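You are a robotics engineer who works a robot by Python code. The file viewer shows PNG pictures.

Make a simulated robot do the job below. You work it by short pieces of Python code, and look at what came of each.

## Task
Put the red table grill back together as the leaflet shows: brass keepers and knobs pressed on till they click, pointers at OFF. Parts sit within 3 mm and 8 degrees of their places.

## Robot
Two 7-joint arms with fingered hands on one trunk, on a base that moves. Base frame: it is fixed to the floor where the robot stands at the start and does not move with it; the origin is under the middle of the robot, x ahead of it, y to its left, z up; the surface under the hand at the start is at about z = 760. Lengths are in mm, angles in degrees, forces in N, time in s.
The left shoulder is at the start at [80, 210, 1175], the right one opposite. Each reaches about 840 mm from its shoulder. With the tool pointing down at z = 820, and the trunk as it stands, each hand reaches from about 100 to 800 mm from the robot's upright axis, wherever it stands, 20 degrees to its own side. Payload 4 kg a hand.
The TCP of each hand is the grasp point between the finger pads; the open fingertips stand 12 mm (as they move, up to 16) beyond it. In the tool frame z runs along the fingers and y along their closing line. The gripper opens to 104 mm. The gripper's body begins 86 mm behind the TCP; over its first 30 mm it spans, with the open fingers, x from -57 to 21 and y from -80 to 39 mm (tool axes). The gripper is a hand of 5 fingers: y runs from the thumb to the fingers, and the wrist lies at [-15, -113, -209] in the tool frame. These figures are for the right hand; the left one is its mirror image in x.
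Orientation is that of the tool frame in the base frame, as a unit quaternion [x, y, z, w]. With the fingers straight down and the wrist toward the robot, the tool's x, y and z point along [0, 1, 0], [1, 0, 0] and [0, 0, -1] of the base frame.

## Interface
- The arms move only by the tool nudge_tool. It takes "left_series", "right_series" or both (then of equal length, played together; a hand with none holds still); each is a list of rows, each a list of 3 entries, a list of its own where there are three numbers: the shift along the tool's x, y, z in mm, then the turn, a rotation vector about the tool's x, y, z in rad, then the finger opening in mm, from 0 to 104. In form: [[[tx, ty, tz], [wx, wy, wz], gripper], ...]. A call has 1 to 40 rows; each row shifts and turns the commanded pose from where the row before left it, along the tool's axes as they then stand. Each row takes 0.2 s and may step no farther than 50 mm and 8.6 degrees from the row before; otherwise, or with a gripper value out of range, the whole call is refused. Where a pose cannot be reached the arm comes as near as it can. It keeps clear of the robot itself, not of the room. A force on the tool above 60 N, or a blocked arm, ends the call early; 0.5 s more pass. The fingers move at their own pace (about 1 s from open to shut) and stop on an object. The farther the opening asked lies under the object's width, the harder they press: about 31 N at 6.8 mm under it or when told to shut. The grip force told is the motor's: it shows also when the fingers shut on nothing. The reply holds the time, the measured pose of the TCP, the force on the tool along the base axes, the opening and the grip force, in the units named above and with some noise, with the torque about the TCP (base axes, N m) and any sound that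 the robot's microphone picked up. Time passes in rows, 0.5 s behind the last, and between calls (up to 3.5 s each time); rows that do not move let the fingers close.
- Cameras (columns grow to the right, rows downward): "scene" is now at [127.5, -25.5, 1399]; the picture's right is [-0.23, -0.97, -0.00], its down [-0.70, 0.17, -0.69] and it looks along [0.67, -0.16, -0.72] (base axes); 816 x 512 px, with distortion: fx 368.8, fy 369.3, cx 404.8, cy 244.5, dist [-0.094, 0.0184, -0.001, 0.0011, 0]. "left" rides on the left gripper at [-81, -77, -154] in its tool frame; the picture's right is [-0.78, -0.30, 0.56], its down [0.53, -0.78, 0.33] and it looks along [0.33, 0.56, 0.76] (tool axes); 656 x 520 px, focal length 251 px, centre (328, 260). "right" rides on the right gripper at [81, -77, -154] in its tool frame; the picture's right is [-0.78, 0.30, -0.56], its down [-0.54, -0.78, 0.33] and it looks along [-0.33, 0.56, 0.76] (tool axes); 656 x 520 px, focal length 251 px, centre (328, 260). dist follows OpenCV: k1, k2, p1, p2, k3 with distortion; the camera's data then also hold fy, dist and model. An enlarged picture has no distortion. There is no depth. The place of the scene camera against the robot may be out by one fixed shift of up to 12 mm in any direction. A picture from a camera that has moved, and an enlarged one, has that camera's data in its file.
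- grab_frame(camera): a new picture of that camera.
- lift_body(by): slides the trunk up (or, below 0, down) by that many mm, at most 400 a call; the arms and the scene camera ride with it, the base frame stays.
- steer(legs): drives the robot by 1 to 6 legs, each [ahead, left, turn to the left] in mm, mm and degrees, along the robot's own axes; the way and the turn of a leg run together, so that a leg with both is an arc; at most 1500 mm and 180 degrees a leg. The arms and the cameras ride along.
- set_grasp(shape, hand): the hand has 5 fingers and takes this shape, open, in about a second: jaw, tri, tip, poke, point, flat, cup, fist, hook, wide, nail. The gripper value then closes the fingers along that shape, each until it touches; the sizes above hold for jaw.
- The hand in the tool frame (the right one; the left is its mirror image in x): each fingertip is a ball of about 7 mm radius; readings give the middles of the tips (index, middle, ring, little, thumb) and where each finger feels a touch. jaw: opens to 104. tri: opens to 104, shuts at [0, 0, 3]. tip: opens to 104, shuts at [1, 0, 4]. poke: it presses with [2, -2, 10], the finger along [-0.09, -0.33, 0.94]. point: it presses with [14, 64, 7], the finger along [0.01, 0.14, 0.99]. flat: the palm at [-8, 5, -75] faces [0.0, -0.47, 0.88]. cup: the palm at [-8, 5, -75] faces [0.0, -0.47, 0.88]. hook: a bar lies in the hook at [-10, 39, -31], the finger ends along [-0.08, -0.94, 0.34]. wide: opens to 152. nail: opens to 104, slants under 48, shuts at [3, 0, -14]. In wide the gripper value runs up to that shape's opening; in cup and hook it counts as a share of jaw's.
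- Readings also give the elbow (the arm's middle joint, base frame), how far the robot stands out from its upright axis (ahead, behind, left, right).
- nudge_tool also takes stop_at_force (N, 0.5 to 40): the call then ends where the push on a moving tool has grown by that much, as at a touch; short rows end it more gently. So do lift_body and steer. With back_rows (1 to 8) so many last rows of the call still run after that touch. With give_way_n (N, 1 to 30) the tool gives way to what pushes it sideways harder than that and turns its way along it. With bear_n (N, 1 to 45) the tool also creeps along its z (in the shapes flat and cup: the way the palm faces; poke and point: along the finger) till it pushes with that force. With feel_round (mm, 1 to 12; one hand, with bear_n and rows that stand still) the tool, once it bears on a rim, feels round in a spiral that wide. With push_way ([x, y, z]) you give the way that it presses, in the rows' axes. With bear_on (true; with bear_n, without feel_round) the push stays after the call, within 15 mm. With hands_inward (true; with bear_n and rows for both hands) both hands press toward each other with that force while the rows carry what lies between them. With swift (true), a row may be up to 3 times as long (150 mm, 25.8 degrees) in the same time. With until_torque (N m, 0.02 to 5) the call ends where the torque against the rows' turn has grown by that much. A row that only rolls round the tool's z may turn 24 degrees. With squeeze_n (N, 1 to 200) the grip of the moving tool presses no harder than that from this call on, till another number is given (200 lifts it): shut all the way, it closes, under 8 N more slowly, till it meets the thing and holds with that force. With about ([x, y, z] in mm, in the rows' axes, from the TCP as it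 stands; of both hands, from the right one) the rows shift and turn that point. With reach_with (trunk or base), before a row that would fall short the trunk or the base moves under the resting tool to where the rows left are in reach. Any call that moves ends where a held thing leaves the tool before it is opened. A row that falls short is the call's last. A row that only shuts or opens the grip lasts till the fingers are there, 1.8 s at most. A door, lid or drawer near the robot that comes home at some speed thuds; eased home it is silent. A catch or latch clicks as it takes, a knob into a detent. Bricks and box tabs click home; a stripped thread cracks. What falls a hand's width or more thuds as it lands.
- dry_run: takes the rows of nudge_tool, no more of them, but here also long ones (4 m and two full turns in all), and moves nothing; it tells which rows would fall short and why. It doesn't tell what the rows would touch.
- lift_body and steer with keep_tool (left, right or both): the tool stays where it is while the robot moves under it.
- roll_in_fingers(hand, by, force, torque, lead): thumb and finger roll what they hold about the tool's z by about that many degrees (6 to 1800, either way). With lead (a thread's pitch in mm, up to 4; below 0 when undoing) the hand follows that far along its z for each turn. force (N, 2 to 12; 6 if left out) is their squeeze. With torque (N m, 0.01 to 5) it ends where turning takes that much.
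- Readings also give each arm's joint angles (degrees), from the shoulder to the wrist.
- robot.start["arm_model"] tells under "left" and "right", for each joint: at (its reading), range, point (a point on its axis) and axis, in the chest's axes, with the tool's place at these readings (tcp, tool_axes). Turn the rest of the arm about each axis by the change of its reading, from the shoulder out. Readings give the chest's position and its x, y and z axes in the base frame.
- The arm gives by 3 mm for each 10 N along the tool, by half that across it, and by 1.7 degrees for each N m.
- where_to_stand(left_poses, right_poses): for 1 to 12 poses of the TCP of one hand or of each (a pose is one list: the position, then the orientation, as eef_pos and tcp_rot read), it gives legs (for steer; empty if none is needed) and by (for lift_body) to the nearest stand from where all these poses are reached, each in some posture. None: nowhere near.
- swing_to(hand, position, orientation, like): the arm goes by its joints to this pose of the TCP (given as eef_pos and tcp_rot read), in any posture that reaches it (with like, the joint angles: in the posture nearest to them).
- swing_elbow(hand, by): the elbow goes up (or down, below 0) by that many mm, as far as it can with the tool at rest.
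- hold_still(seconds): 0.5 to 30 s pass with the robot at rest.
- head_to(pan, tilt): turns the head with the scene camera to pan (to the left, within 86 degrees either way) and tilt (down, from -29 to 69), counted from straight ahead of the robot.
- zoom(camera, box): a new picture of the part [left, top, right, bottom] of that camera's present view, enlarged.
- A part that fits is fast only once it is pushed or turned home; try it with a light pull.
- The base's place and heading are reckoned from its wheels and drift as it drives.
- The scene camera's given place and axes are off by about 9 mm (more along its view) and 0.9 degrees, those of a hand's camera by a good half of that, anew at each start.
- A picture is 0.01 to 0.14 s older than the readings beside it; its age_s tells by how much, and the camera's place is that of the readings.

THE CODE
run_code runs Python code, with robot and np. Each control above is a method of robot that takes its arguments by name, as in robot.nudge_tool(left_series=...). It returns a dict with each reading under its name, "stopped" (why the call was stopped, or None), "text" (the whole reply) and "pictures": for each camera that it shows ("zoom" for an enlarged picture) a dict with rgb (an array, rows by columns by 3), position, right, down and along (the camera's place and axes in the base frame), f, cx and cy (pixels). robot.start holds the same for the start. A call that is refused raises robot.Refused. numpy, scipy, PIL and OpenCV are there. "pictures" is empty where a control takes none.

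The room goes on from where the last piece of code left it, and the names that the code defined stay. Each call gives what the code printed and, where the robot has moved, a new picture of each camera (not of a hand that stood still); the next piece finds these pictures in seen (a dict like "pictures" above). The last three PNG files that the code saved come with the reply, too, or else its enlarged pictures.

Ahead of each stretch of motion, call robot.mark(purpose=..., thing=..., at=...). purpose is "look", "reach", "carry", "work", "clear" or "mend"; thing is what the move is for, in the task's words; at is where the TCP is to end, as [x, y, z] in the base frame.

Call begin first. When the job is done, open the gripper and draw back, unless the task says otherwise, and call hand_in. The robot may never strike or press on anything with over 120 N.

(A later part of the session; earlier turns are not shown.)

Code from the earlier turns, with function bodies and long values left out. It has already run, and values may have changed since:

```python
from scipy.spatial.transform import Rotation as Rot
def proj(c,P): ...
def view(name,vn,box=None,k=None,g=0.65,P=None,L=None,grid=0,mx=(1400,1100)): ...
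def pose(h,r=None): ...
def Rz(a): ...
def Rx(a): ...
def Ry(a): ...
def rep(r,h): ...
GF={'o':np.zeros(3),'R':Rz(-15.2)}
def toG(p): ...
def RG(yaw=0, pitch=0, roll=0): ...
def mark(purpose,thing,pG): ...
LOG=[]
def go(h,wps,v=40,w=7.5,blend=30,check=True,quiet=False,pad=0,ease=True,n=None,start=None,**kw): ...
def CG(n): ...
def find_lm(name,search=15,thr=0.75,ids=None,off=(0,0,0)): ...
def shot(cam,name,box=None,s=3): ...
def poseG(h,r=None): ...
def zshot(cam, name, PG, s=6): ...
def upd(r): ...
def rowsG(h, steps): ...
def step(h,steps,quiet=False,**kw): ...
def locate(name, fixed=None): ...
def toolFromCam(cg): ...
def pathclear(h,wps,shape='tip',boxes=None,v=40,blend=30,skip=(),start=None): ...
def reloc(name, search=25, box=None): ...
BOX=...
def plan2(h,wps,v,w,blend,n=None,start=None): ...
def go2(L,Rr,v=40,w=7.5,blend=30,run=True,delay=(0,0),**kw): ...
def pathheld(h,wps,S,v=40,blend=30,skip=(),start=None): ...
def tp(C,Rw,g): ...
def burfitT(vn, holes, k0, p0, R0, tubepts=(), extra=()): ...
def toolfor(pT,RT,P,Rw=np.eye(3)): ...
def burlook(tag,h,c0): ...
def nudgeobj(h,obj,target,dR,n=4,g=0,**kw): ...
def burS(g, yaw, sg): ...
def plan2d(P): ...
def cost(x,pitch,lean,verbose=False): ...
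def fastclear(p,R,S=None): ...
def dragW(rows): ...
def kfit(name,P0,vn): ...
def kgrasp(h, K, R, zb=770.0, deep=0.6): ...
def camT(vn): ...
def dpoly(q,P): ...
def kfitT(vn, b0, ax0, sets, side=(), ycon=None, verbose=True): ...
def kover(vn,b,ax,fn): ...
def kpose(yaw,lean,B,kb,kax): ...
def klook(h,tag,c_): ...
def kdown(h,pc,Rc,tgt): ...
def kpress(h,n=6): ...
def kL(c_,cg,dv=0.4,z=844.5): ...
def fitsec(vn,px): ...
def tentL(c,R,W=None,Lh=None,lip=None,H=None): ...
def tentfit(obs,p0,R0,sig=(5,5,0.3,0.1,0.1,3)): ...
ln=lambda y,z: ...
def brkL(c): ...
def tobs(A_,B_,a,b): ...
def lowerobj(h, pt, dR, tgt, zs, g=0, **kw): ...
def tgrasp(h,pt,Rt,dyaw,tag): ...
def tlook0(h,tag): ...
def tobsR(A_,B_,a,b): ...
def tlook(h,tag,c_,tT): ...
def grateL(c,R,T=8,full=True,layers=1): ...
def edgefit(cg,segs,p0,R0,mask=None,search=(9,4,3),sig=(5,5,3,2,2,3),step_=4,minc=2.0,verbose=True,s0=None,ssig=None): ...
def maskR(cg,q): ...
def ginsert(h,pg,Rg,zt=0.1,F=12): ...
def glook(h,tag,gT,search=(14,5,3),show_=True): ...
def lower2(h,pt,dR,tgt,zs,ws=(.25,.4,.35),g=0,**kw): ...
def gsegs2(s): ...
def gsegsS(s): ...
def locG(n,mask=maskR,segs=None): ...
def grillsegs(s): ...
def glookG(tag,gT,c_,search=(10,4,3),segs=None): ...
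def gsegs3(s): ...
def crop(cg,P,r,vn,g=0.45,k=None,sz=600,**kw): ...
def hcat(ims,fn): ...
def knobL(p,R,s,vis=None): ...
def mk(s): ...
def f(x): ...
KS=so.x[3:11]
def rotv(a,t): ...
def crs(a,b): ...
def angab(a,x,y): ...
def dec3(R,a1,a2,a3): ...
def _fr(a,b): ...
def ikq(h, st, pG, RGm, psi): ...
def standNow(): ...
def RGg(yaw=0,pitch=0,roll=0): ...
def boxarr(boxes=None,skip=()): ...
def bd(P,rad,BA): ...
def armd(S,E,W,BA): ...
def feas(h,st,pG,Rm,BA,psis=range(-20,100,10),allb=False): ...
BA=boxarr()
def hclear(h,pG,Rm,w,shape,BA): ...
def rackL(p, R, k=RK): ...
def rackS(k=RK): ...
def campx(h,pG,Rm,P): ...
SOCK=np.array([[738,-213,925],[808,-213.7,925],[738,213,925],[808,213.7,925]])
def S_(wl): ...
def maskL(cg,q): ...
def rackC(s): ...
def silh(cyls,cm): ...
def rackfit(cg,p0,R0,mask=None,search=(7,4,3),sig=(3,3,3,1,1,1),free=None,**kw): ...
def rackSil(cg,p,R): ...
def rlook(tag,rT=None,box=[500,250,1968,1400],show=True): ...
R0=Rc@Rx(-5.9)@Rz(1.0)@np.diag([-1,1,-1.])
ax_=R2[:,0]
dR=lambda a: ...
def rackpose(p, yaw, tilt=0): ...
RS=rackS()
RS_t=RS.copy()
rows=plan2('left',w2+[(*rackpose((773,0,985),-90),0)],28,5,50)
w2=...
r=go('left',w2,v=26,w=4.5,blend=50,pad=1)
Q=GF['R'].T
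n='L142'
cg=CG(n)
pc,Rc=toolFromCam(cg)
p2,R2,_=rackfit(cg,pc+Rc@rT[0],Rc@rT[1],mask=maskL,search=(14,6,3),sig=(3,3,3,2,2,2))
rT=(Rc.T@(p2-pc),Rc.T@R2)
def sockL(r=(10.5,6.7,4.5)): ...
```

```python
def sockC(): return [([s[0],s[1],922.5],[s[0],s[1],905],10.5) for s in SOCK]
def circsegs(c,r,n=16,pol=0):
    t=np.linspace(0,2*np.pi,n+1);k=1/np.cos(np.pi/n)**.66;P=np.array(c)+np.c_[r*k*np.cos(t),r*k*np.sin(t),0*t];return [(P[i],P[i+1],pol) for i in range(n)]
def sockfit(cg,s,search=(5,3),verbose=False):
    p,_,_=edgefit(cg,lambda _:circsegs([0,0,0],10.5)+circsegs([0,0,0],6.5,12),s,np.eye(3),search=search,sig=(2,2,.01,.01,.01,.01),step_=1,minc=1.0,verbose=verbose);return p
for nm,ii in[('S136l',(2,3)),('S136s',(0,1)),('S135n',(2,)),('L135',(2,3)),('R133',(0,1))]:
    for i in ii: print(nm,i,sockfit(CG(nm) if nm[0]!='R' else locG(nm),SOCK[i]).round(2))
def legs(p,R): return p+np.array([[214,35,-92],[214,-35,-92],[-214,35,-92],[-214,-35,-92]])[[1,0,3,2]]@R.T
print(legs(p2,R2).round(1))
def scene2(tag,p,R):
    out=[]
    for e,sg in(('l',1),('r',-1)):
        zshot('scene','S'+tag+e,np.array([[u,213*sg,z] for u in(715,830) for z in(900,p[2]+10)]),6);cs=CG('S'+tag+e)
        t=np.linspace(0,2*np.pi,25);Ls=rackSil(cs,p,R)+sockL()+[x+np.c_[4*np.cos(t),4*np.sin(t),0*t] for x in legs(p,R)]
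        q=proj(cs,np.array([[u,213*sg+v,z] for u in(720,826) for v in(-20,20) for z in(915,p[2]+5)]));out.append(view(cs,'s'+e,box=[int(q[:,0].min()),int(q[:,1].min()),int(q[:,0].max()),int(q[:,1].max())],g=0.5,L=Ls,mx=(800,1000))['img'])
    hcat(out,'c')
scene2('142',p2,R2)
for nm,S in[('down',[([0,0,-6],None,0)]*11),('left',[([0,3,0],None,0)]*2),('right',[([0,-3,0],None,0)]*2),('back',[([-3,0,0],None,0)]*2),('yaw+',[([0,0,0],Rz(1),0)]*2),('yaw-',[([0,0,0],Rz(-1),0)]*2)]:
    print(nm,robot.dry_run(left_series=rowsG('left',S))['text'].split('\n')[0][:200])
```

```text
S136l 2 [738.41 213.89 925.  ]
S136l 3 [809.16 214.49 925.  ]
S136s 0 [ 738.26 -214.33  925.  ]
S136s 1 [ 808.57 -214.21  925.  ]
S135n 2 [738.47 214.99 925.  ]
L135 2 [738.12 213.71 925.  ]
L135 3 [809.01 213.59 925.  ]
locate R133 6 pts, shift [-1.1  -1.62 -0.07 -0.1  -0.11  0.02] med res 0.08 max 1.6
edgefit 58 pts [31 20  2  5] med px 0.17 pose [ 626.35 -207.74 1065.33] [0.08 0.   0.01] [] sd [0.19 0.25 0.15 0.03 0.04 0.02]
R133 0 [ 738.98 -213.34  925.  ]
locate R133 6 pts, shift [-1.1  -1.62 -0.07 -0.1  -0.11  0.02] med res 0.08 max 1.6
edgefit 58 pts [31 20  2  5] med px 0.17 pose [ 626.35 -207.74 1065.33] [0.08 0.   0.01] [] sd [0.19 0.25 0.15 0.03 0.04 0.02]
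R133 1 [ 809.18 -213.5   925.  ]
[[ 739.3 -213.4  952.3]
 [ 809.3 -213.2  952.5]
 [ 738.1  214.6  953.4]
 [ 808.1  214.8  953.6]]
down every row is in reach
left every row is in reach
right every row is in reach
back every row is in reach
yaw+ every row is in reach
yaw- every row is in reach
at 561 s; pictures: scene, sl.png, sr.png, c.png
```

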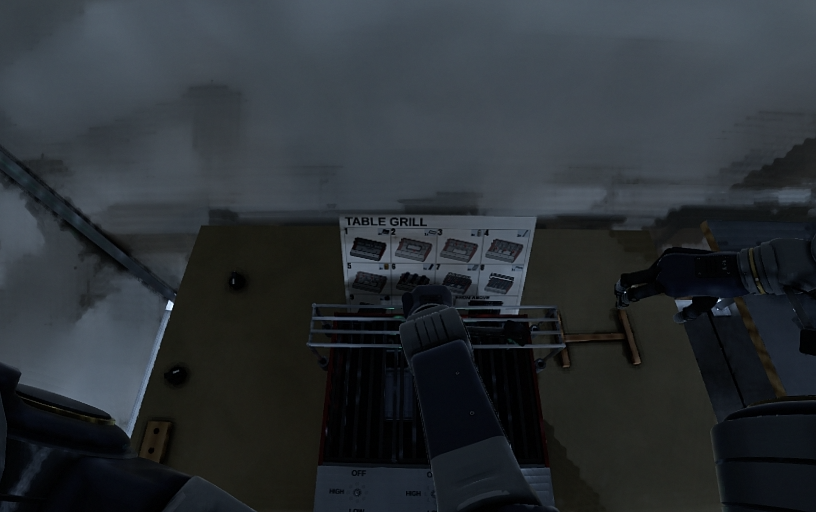

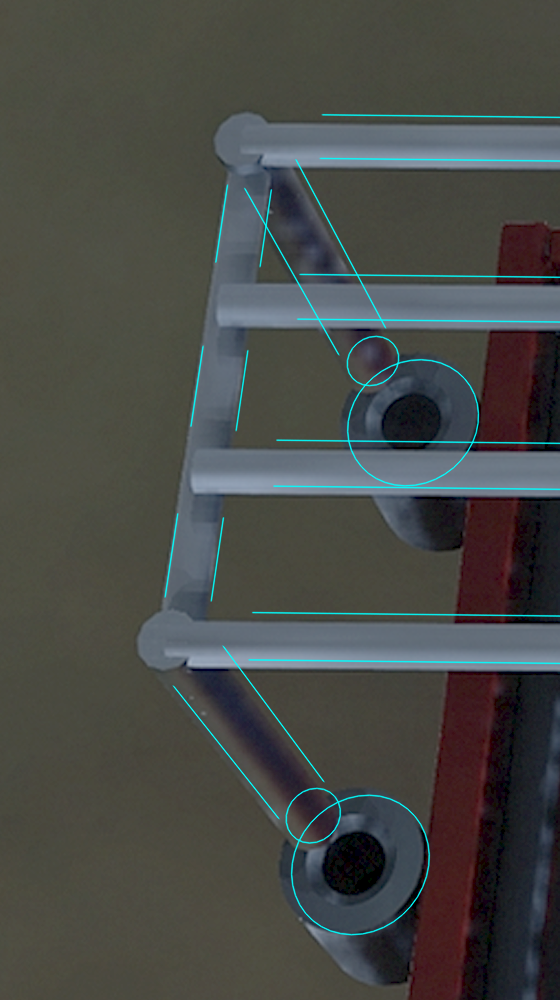

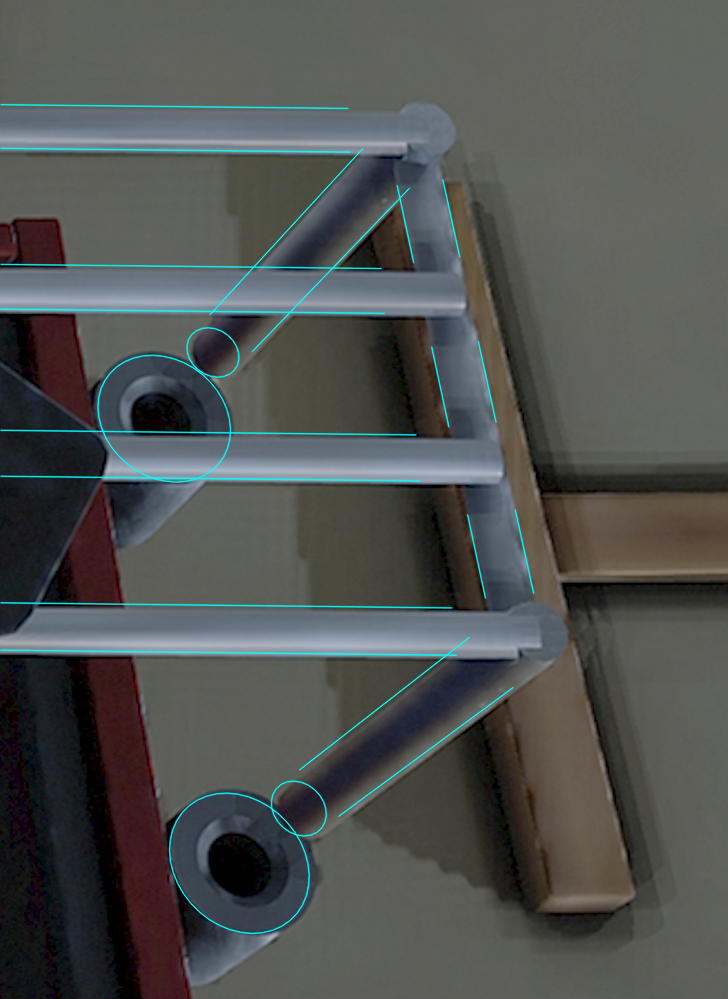

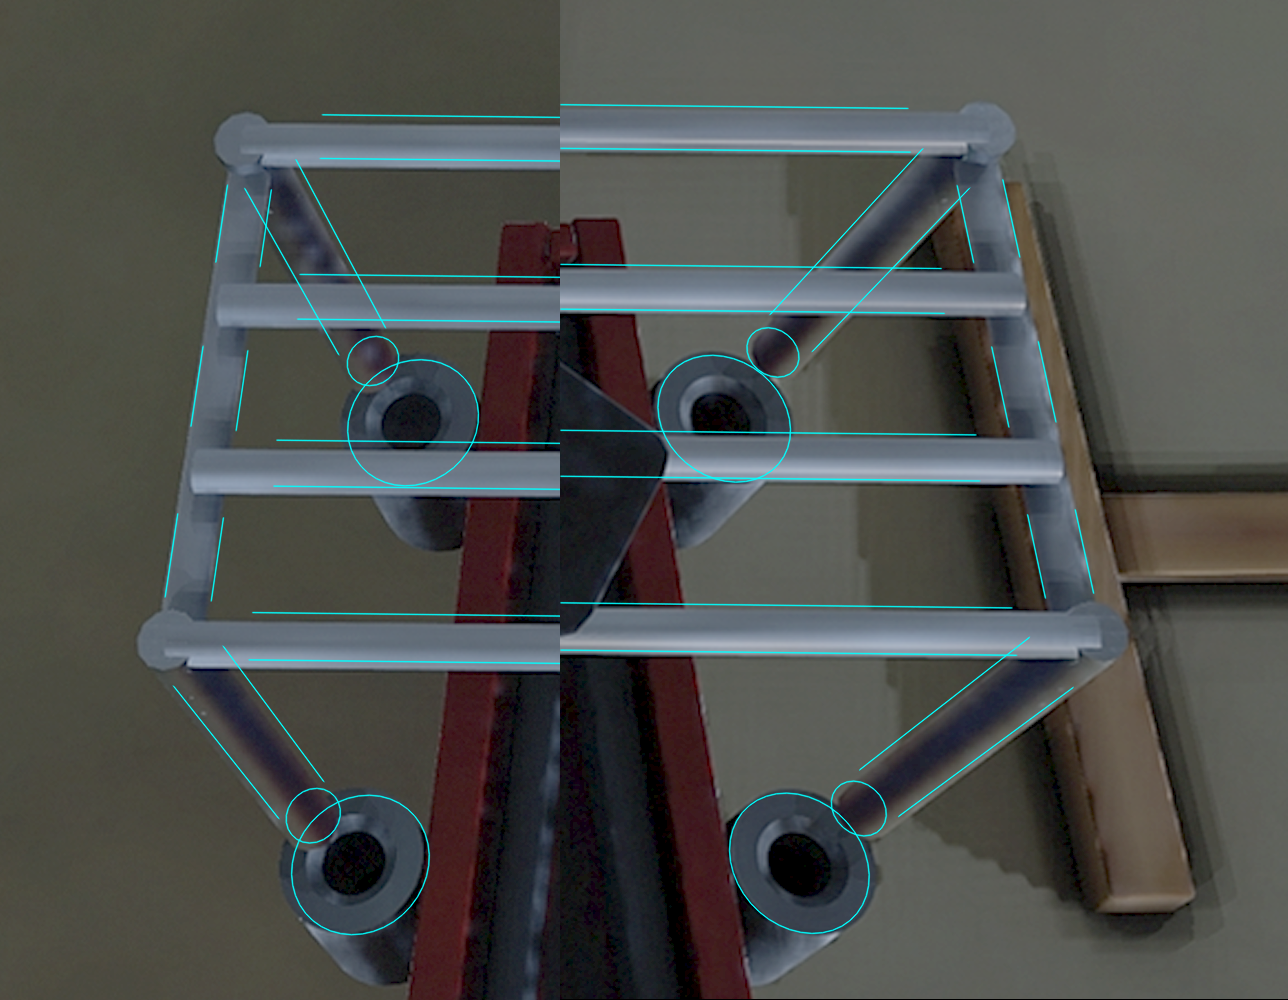

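```python
SOCK=np.array([[738.5,-214,925],[808.7,-214,925],[738.5,214,925],[808.7,214,925]])
pt=np.array([772.8,0.8,1045.0]);dR=Rz(-0.25)@Rx(-0.1)
r=lower2('left',pt,dR,[773.6,0],[1042,1037,1031,1026,1023,1021.5],stop_at_force=5)
def rlook2(tag,rT):
    n='L'+tag;shot('left',n,None,3);find_lm(n,search=14);locate(n);cg=CG(n);pc,Rc=toolFromCam(cg)
    p,R,_=rackfit(cg,pc+Rc@rT[0],Rc@rT[1],mask=maskL,search=(14,6,3),sig=(3,3,3,2,2,2));rT=(Rc.T@(p-pc),Rc.T@R)
    print('in tool',rT[0].round(2),Rot.from_matrix(rT[1]@np.diag([-1,1,-1.])).as_rotvec(degrees=True).round(2));print(legs(p,R).round(1))
    print('sockets in L',[sockfit(cg,SOCK[i]).round(1) for i in(0,1,2)])
    view(cg,'b',box=[500,250,1968,1400],g=0.5,L=rackSil(cg,p,R)+sockL((11,)),mx=(1300,1100));scene2(tag,p,R);return rT,cg,p,R
rT,cg,p2,R2=rlook2('143',rT)
```

```text
left t 562.8 stop: None | tcp [ 769.62    0.94 1013.9 ] F [0.1, -0.4, -3.7] T [0.0, 0.04, -0.02] w 57.5 gf 19.8 elbow [ 441.18  -28.52 1418.1 ] q [-103.1, 80.7, 132.6, 99.9, -55.6, -21.0, -18.3]
   extra {'left_touch': [[-8.9, 40.9, -10.8], [8.6, 40.3, -10.2], None, None, [-0.5, -35.1, -2.2]], "left joints allow a turn about the tool's z of": [0.0, 0.0]}
locate L143 28 pts, shift [ 0.48 -0.31 -0.36 -0.    0.08 -0.2 ] med res 0.17 max 1.0
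edgefit 366 pts [18 13 32 34  8  6 33 36  3  3 32 38  5  4 16 32  9  9  2  0  0  0 10  9  0  0  0  0  0  0  2  2  2  2  2  2  0  0  0  0  0  2] med px 0.25 pose [ 772.84   -0.35 1020.3 ] [-90.28   0.21   0.02] [] sd [0.03 0.08 0.1  0.04 0.05 0.01]
in tool [-0.    2.37 -7.48] [-6.19  1.6   0.72]
[[ 736.8 -213.8  927.5]
 [ 806.8 -214.2  927.5]
 [ 738.9  214.1  929.1]
 [ 808.9  213.8  929.1]]
sockets in L [array([ 737.9, -213.7,  925. ]), array([ 808.3, -214.1,  925. ]), array([738.3, 213.4, 925. ])]
at 563 s; pictures: scene, left, sl.png, sr.png, c.png
```

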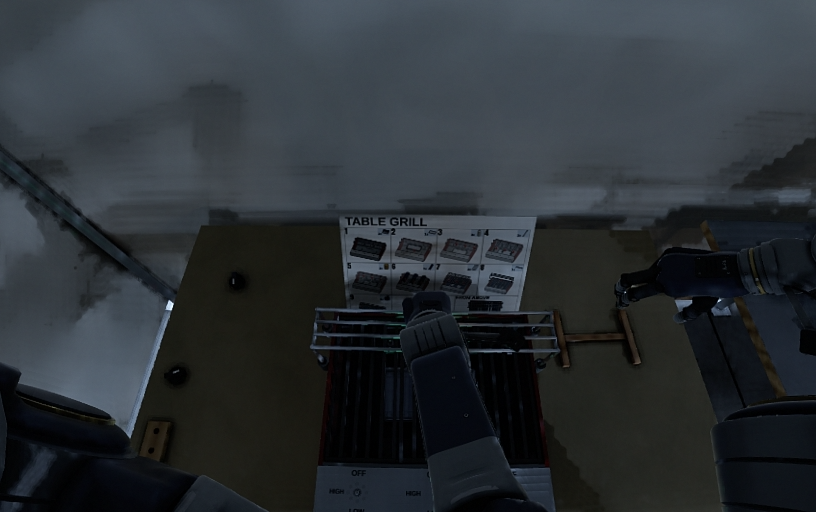

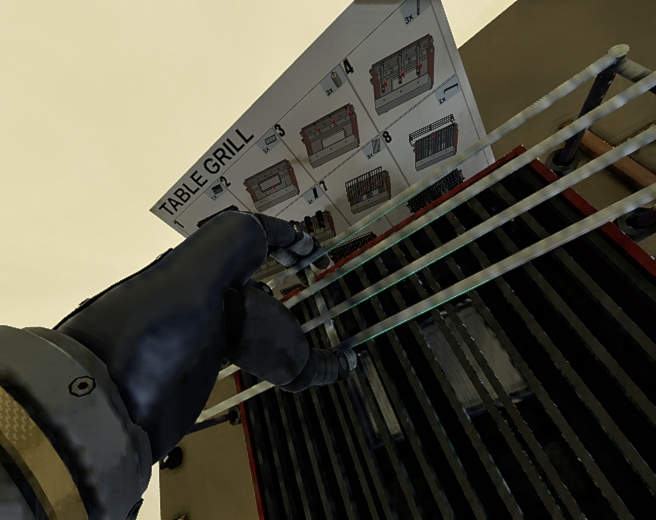

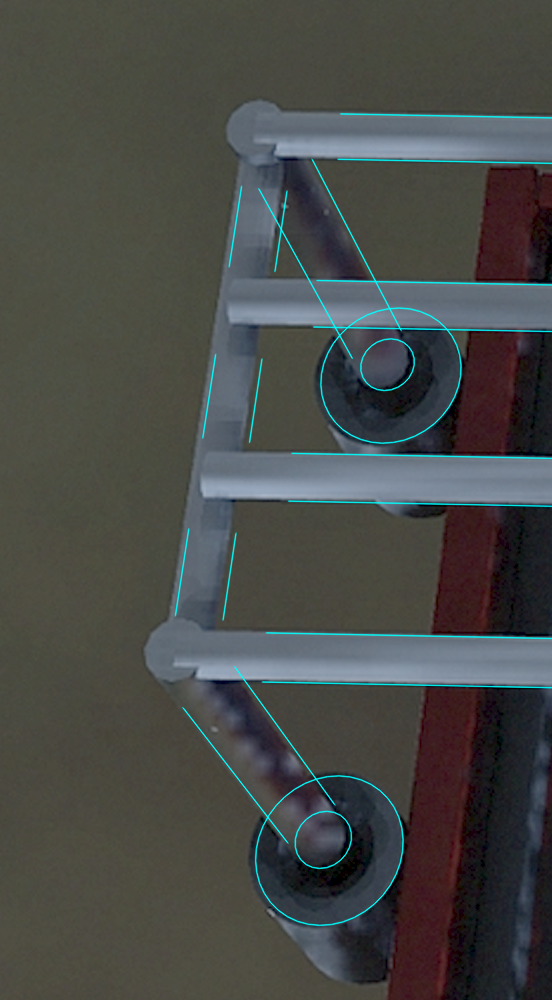

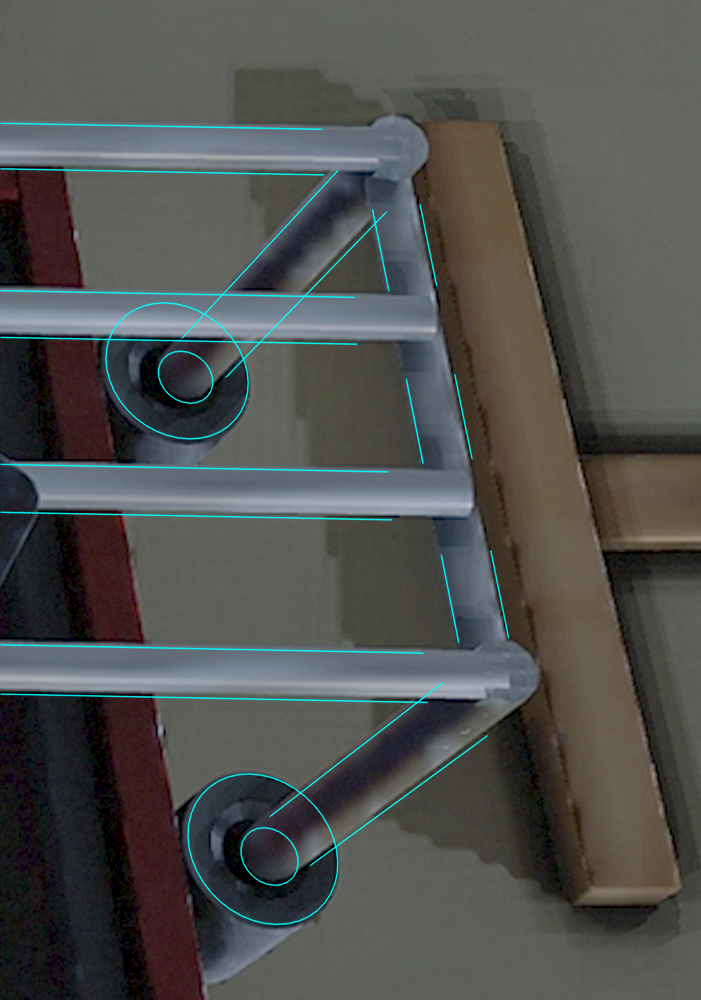

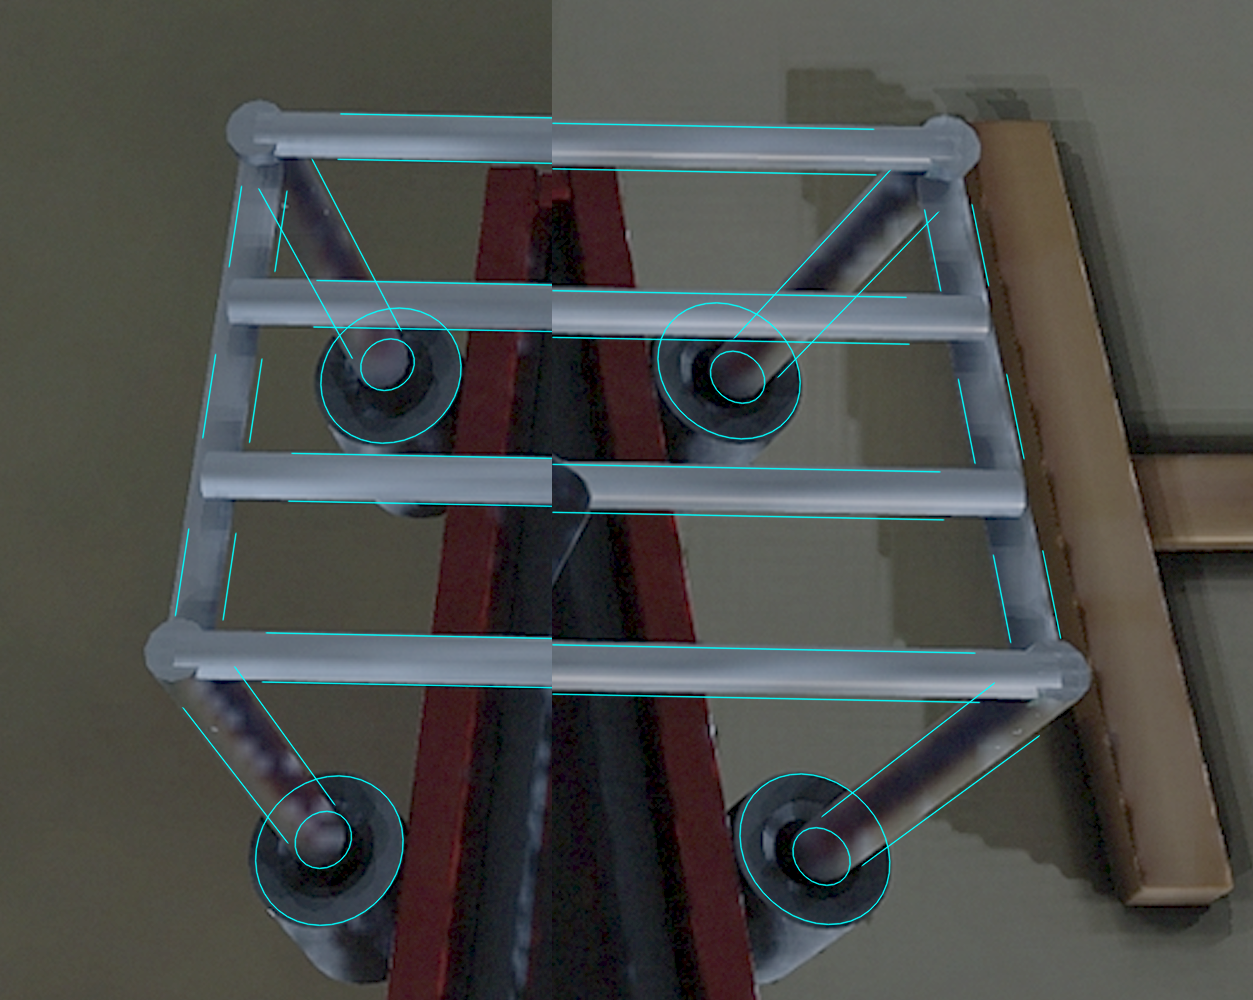

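```python
pt=np.array([773.0,-0.2,1020.3]);dR=Rz(0.1)
r=lower2('left',pt,dR,[773.5,-0.1],[1018.5,1016.5,1014.5,1012,1009,1005,1001,997,993,990,987,984,981,978,975],stop_at_force=6.5)
print(r.get('heard'))
p2=p2+[0,0,poseG('left')[0][2]-1013.9]
rT,cg,p2,R2=rlook2('144',rT)
```

```text
left t 565.7 stop: stopped in row 12 (left hand): the force on the tool changed by as much as was asked; the commanded pose now lies on the row's line, as far along as the tool got | tcp [770.26   0.37 984.2 ] F [0.1, -0.3, -3.5] T [-0.02, 0.04, 0.06] w 56.8 gf 19.5 elbow [ 448.02  -26.58 1392.  ] q [-102.7, 75.9, 133.9, 95.3, -52.9, -19.4, -17.3]
   extra {'left_touch': [[-9.6, 39.3, -11.0], [8.8, 39.4, -11.4], None, None, [1.3, -35.3, -2.4]], "left joints allow a turn about the tool's z of": [0.0, 0.0], 'stopped in row 12 (left hand)': "the force on the tool changed by as much as was asked; the commanded pose now lies on the row's line, as far along as the tool got"}
None
locate L144 31 pts, shift [ 0.84 -0.04  0.09  0.01  0.07 -0.06] med res 0.14 max 7.0
edgefit 361 pts [19 14 33 34  8  4 33 37  2  3 34 37  3  4 21 30  8  8  1  0  0  0  8  5  0  0  0  0  0  0  2  2  2  2  2  2  0  0  0  0  1  2] med px 0.21 pose [774.18   1.13 991.7 ] [-90.17   0.06   0.06] [] sd [0.03 0.08 0.11 0.05 0.06 0.01]
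in tool [ 0.31  2.02 -7.97] [-6.05  1.47  0.89]
[[ 738.6 -212.7  899.4]
 [ 808.6 -212.9  899.5]
 [ 739.9  215.3  899.9]
 [ 809.9  215.1  900. ]]
sockets in L [array([ 738.5, -214.1,  925. ]), array([ 807.8, -212.6,  925. ]), array([738.7, 215. , 925. ])]
at 566 s; pictures: scene, left, sl.png, sr.png, c.png
```

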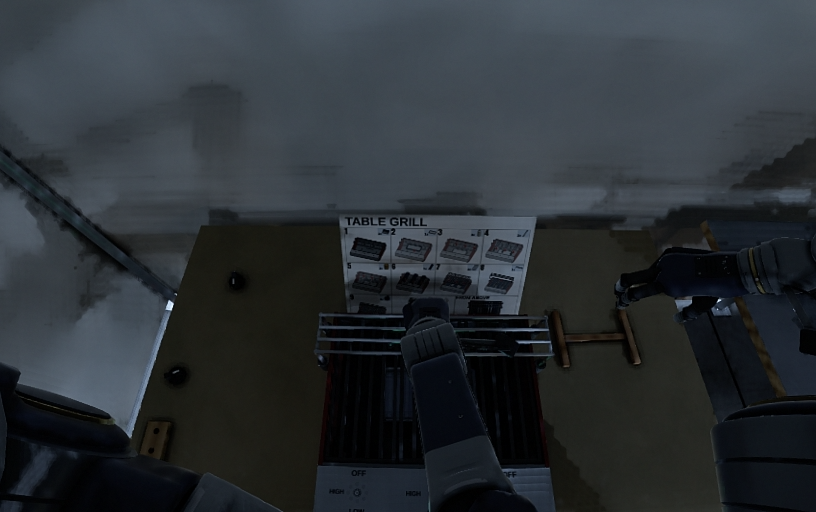

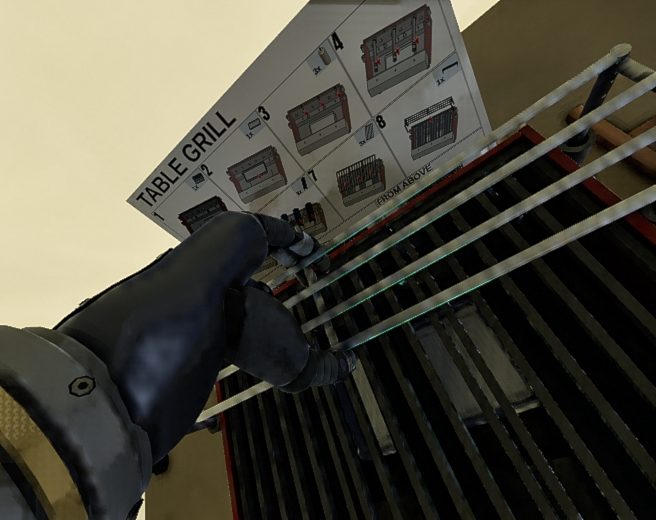

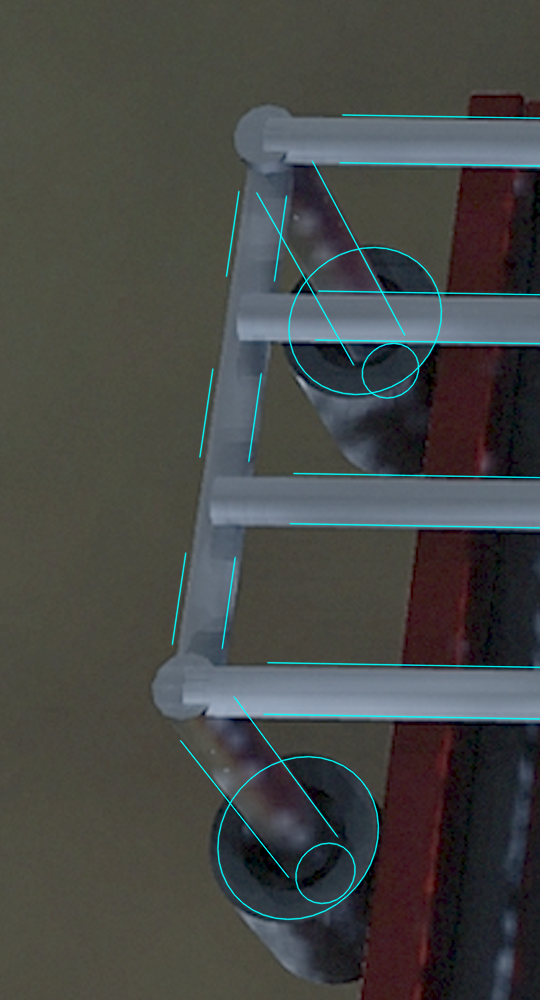

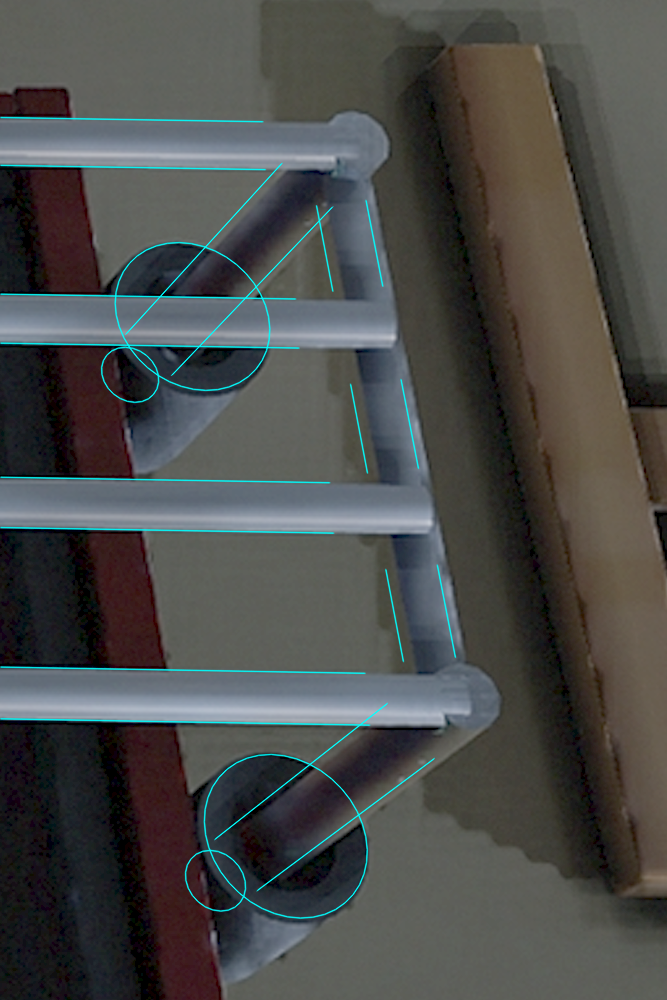

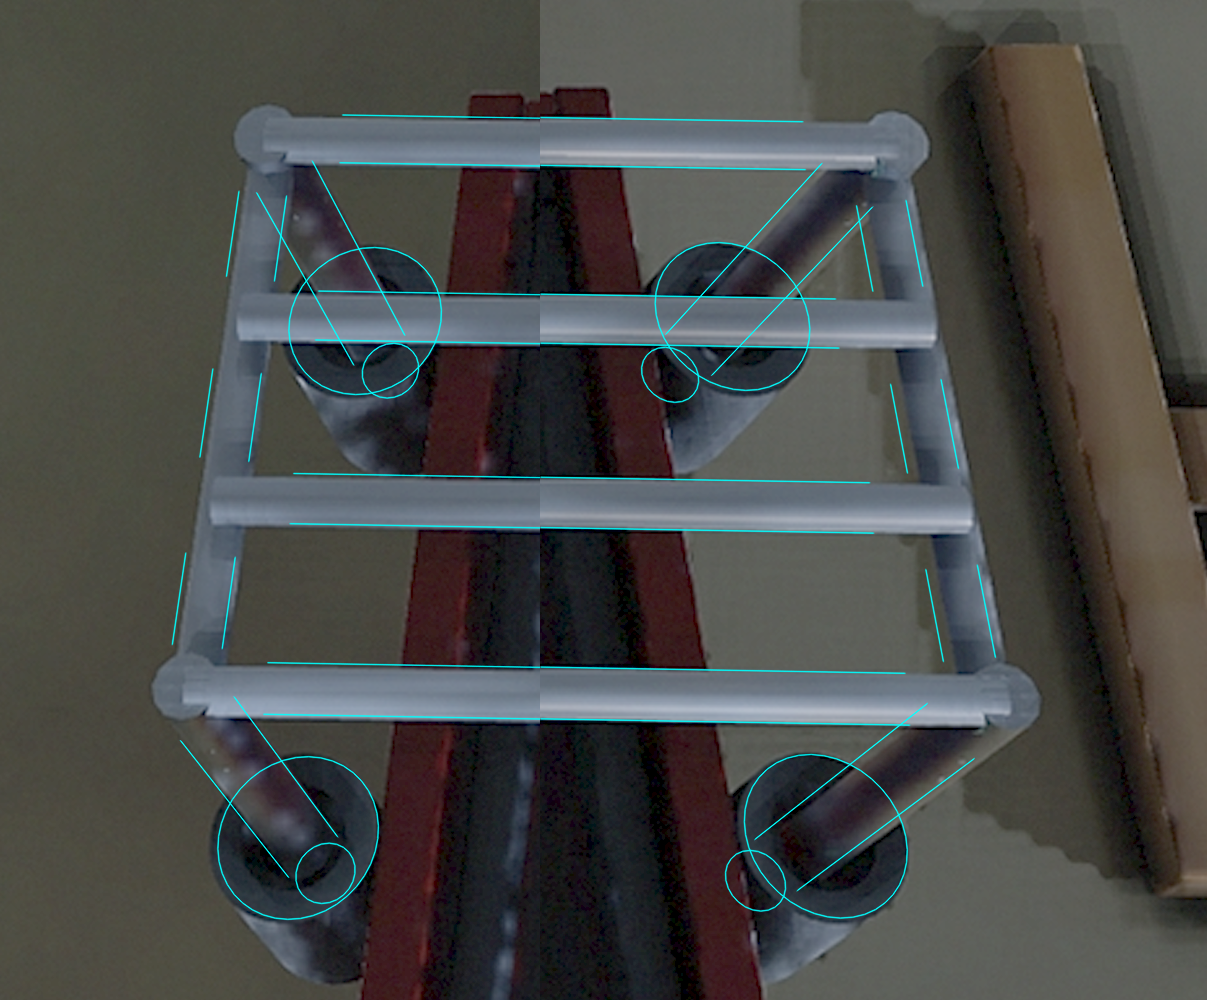

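```python
r=step('left',[([0,0,-2],None,0),([0,0,-1.5],None,0),([0,0,-1.2],None,0),([0,0,0],None,0),([0,0,0],None,0)])
n='L145';shot('left',n,None,3);find_lm(n,search=14);locate(n);cg=CG(n);pc,Rc=toolFromCam(cg)
p2,R2,_=rackfit(cg,pc+Rc@rT[0],Rc@rT[1],mask=maskL,search=(14,6,3),sig=(3,3,3,2,2,2));print(legs(p2,R2).round(1))
view(cg,'b',box=[1400,0,1968,900],g=0.5,L=rackSil(cg,p2,R2),mx=(700,900))
```

```text
left t 566.8 stop: None | tcp [771.14   0.17 984.3 ] F [-0.8, 1.4, 4.6] T [-0.03, -0.02, 0.09] w 56.0 gf 20.1 elbow [ 448.8   -23.82 1390.8 ] q [-102.7, 75.5, 133.9, 94.9, -52.7, -19.1, -17.2]
   extra {'left_mean force': [-1.31, 0.32, 4.79], 'left_touch': [[-9.1, 39.5, -12.2], [8.5, 40.2, -10.9], None, None, [0.5, -36.0, -4.3]], 'right_mean force': [0.27, -0.3, 0.15], "left joints allow a turn about the tool's z of": [0.0, 0.0]}
locate L145 31 pts, shift [ 0.17 -0.08 -0.57 -0.05  0.07 -0.11] med res 0.16 max 7.3
edgefit 362 pts [17 13 33 33  7  4 33 37  2  3 35 38  2  4 25 26  9  9  1  0  1  0  9  7  0  0  0  0  0  0  2  2  2  2  2  2  0  0  0  0  0  2] med px 0.23 pose [773.16   0.43 992.19] [-90.35   0.12   0.12] [] sd [0.03 0.08 0.11 0.05 0.05 0.01]
[[ 737.  -213.2  899.7]
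 [ 807.  -213.6  899.8]
 [ 739.6  214.8  900.6]
 [ 809.6  214.4  900.7]]
at 567 s; pictures: scene, b.png
```

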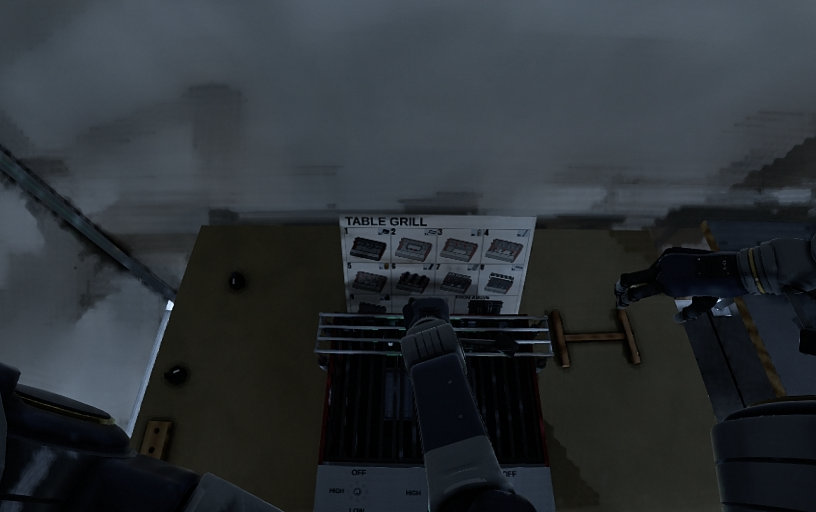

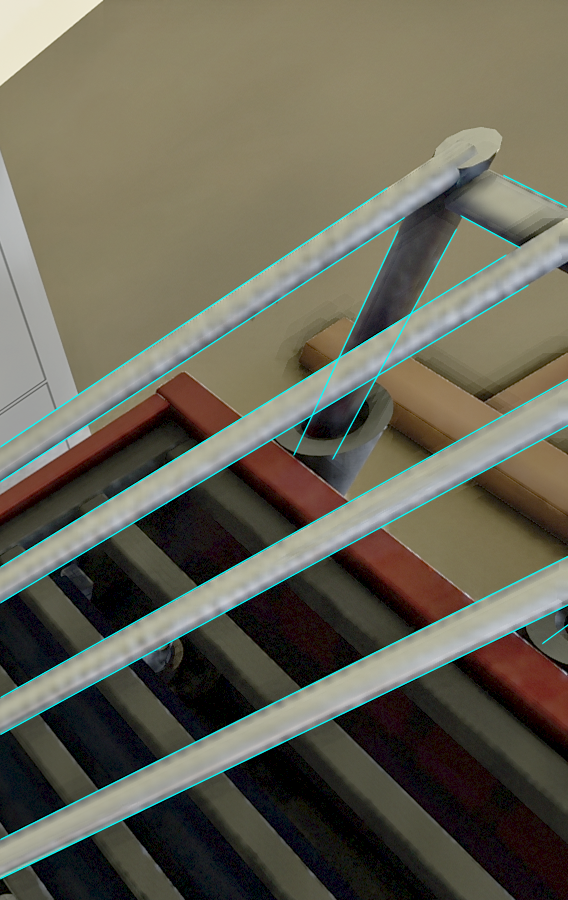

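```python
BOX.pop('rack');BOX['rackin']=([734,-218,985],[813,218,995.5])
for sg in(1,-1): BOX['racklg%d'%sg]=([734,214*sg-4,925],[813,214*sg+4,995])
B2={k:v for k,v in BOX.items() if not k.startswith(('brk','fbrk','ring','el','bur','tab1','tab0','tab-','k','tent','tray'))};BA2=boxarr(B2);BAh=boxarr(B2,skip=('table',))
p,Rn=pose('left');pg0=toG(p)
up=[(pg0+[0,0,30],Rn,90)]
for nm,wl in[('a',[((790,120,1075),RG(-5,5),70),((850,380,1110),RG(-60,10,15),40)]),
             ('b',[((800,150,1075),RG(10,5),70),((880,400,1090),RG(20,10,0),40)]),
             ('c',[((800,150,1075),RG(10,5),70),((900,430,1090),RG(0,10,0),40),((1050,330,1000),RG(-92,0,35),30)])]:
    print(nm,robot.dry_run(left_series=plan2('left',up+wl,40,7,40))['text'].split('\n')[0][:250])
cgk=CG('L136k3');view(cgk,'a',g=0.5,L=knobL(np.array([1112.5,171,760.]),Rz(178),KS),mx=(1200,1000))
view(CG('L141'),'b',box=[1000,900,1968,1560],g=0.45,mx=(1200,1000))
```

```text
a every row is in reach
b every row is in reach
c every row is in reach
at 567 s; pictures: scene, a.png, b.png
```

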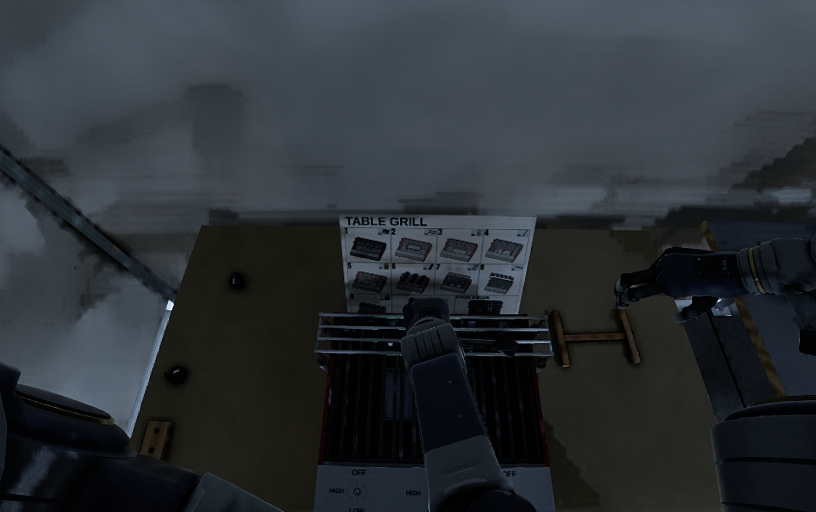

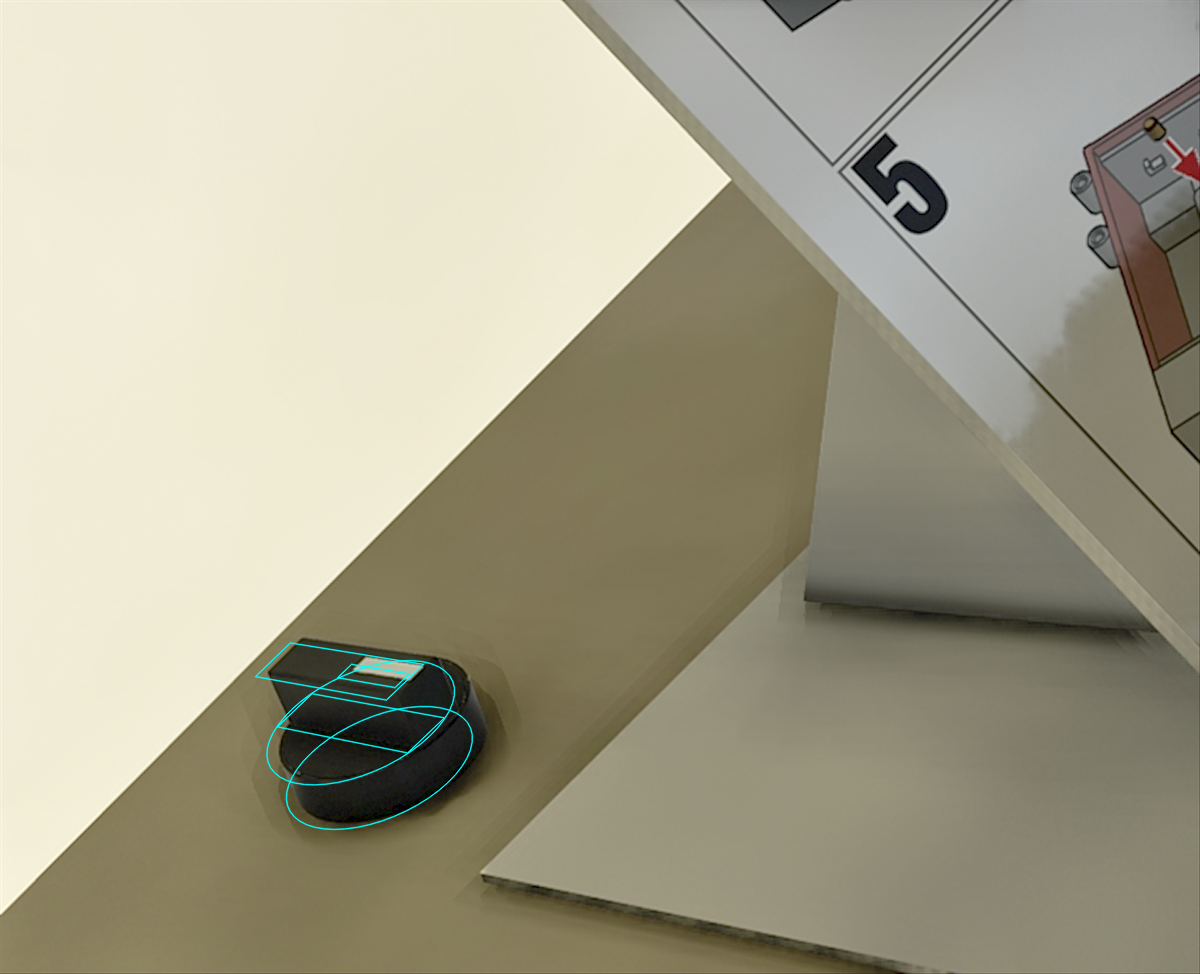

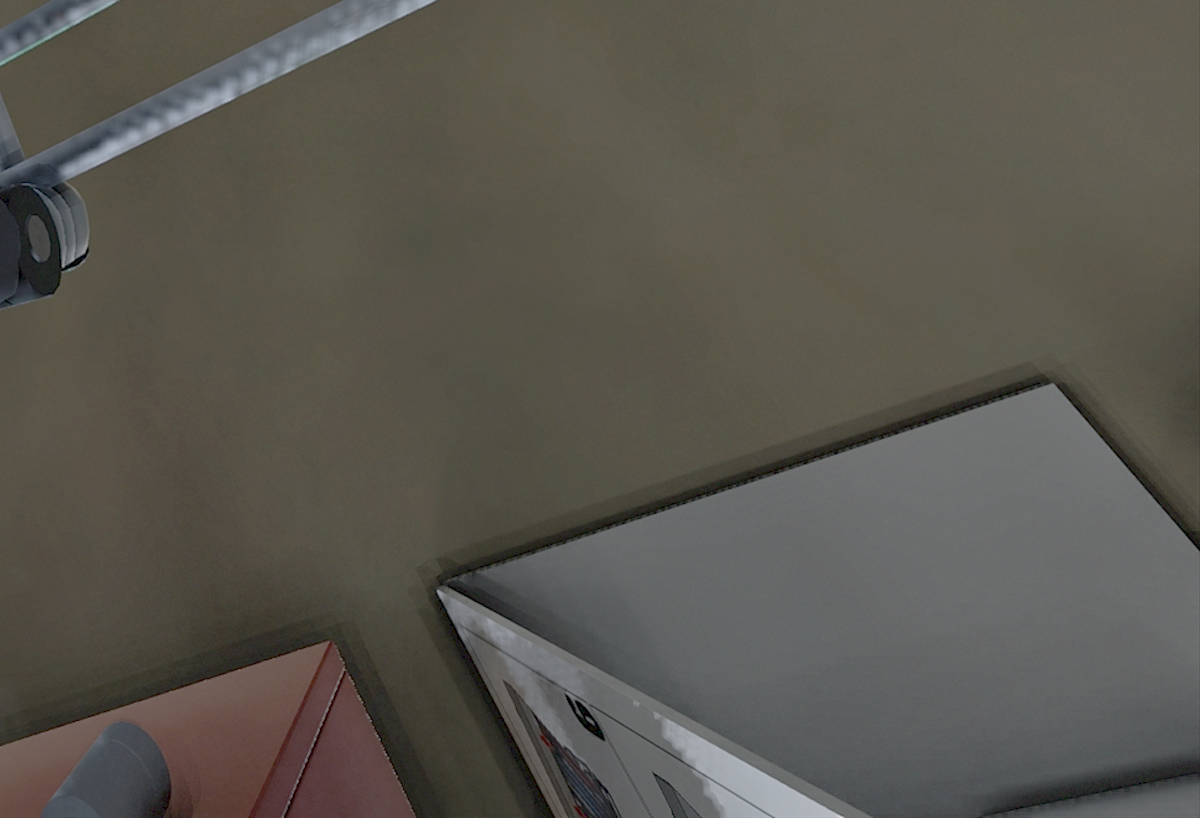

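```python
mark('clear','warming rack',[950,370,1100])
r=step('left',[([0,0,1.5],None,92),([0,0,1],None,92),([0,0,1],None,92),([0,0,4],None,92),([0,0,9],None,92),([0,0,14],None,92)])
p,Rn=pose('left');pg0=toG(p)
wl=[(pg0+[5,25,40],Rn,85),((830,220,1090),RG(-20,3,10),70),((950,370,1090),RG(-60,5,25),60)]
wr=[((820,-260,1205),RG(45,25),40)]
print(pathclear('left',wl,'tri',blend=40,boxes=B2))
go2(wl,wr,v=38,w=7,blend=40,run=False)
zshot('scene','S146',np.array([[u,v,z] for u in(720,830) for v in(-230,230) for z in(915,1000)]),4);cs=CG('S146')
p3,R3,_=rackfit(cs,p2,R2,search=(6,3),sig=(2,2,.5,.3,.3,.5));view(cs,'c',g=0.45,L=rackSil(cs,p3,R3),mx=(1500,900))
```

```text
left t 568.5 stop: None | tcp [ 770.66    1.29 1011.5 ] F [0.1, -0.5, -0.7] T [0.01, 0.0, 0.02] w 88.9 gf 0.1 elbow [ 444.97  -25.86 1413.6 ] q [-103.3, 79.8, 132.4, 99.5, -55.1, -21.1, -17.9]
   extra {"left joints allow a turn about the tool's z of": [0.0, 0.0]}
((7.3, 'rackin', [11.0, 53.0, 4.0]), [771.0, 4.0, 1015.0])
15 DRY: every row is in reach
left fingertips at the last pose, as now bent (base frame): [[1010.0, -24.0, 1086.0], [1024.0, -19.0, 1092.0], [996.0, 41.0, 1147.0], [1003.0, 46.0, 1157.0], [987.0, 81.0, 1079.0]]
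right fingertips at the last pose, as now bent (base frame): [[761.0, -523.0, 1220.0], [770.0, -538.0, 1220.0], [715.0, -589.0, 1252.0], [718.0, -601.0, 1257.0], [694.0, -574.0, 1182.0]]
edgefit 599 pts [34 30 30 31 30 28 31 19 31 33 28 31 33 35 36 37 11  3 12  9  9 11 13 12  2  2  2  2  1  2  2  1  0  2  0  0  2  0  2  0  2] med px 0.16 pose [773.46   0.51 992.29] [-90.29  -0.07   0.  ] [] sd [0.06 0.19 0.19 0.11 0.08 0.03]
at 568 s; pictures: scene, left, c.png
```

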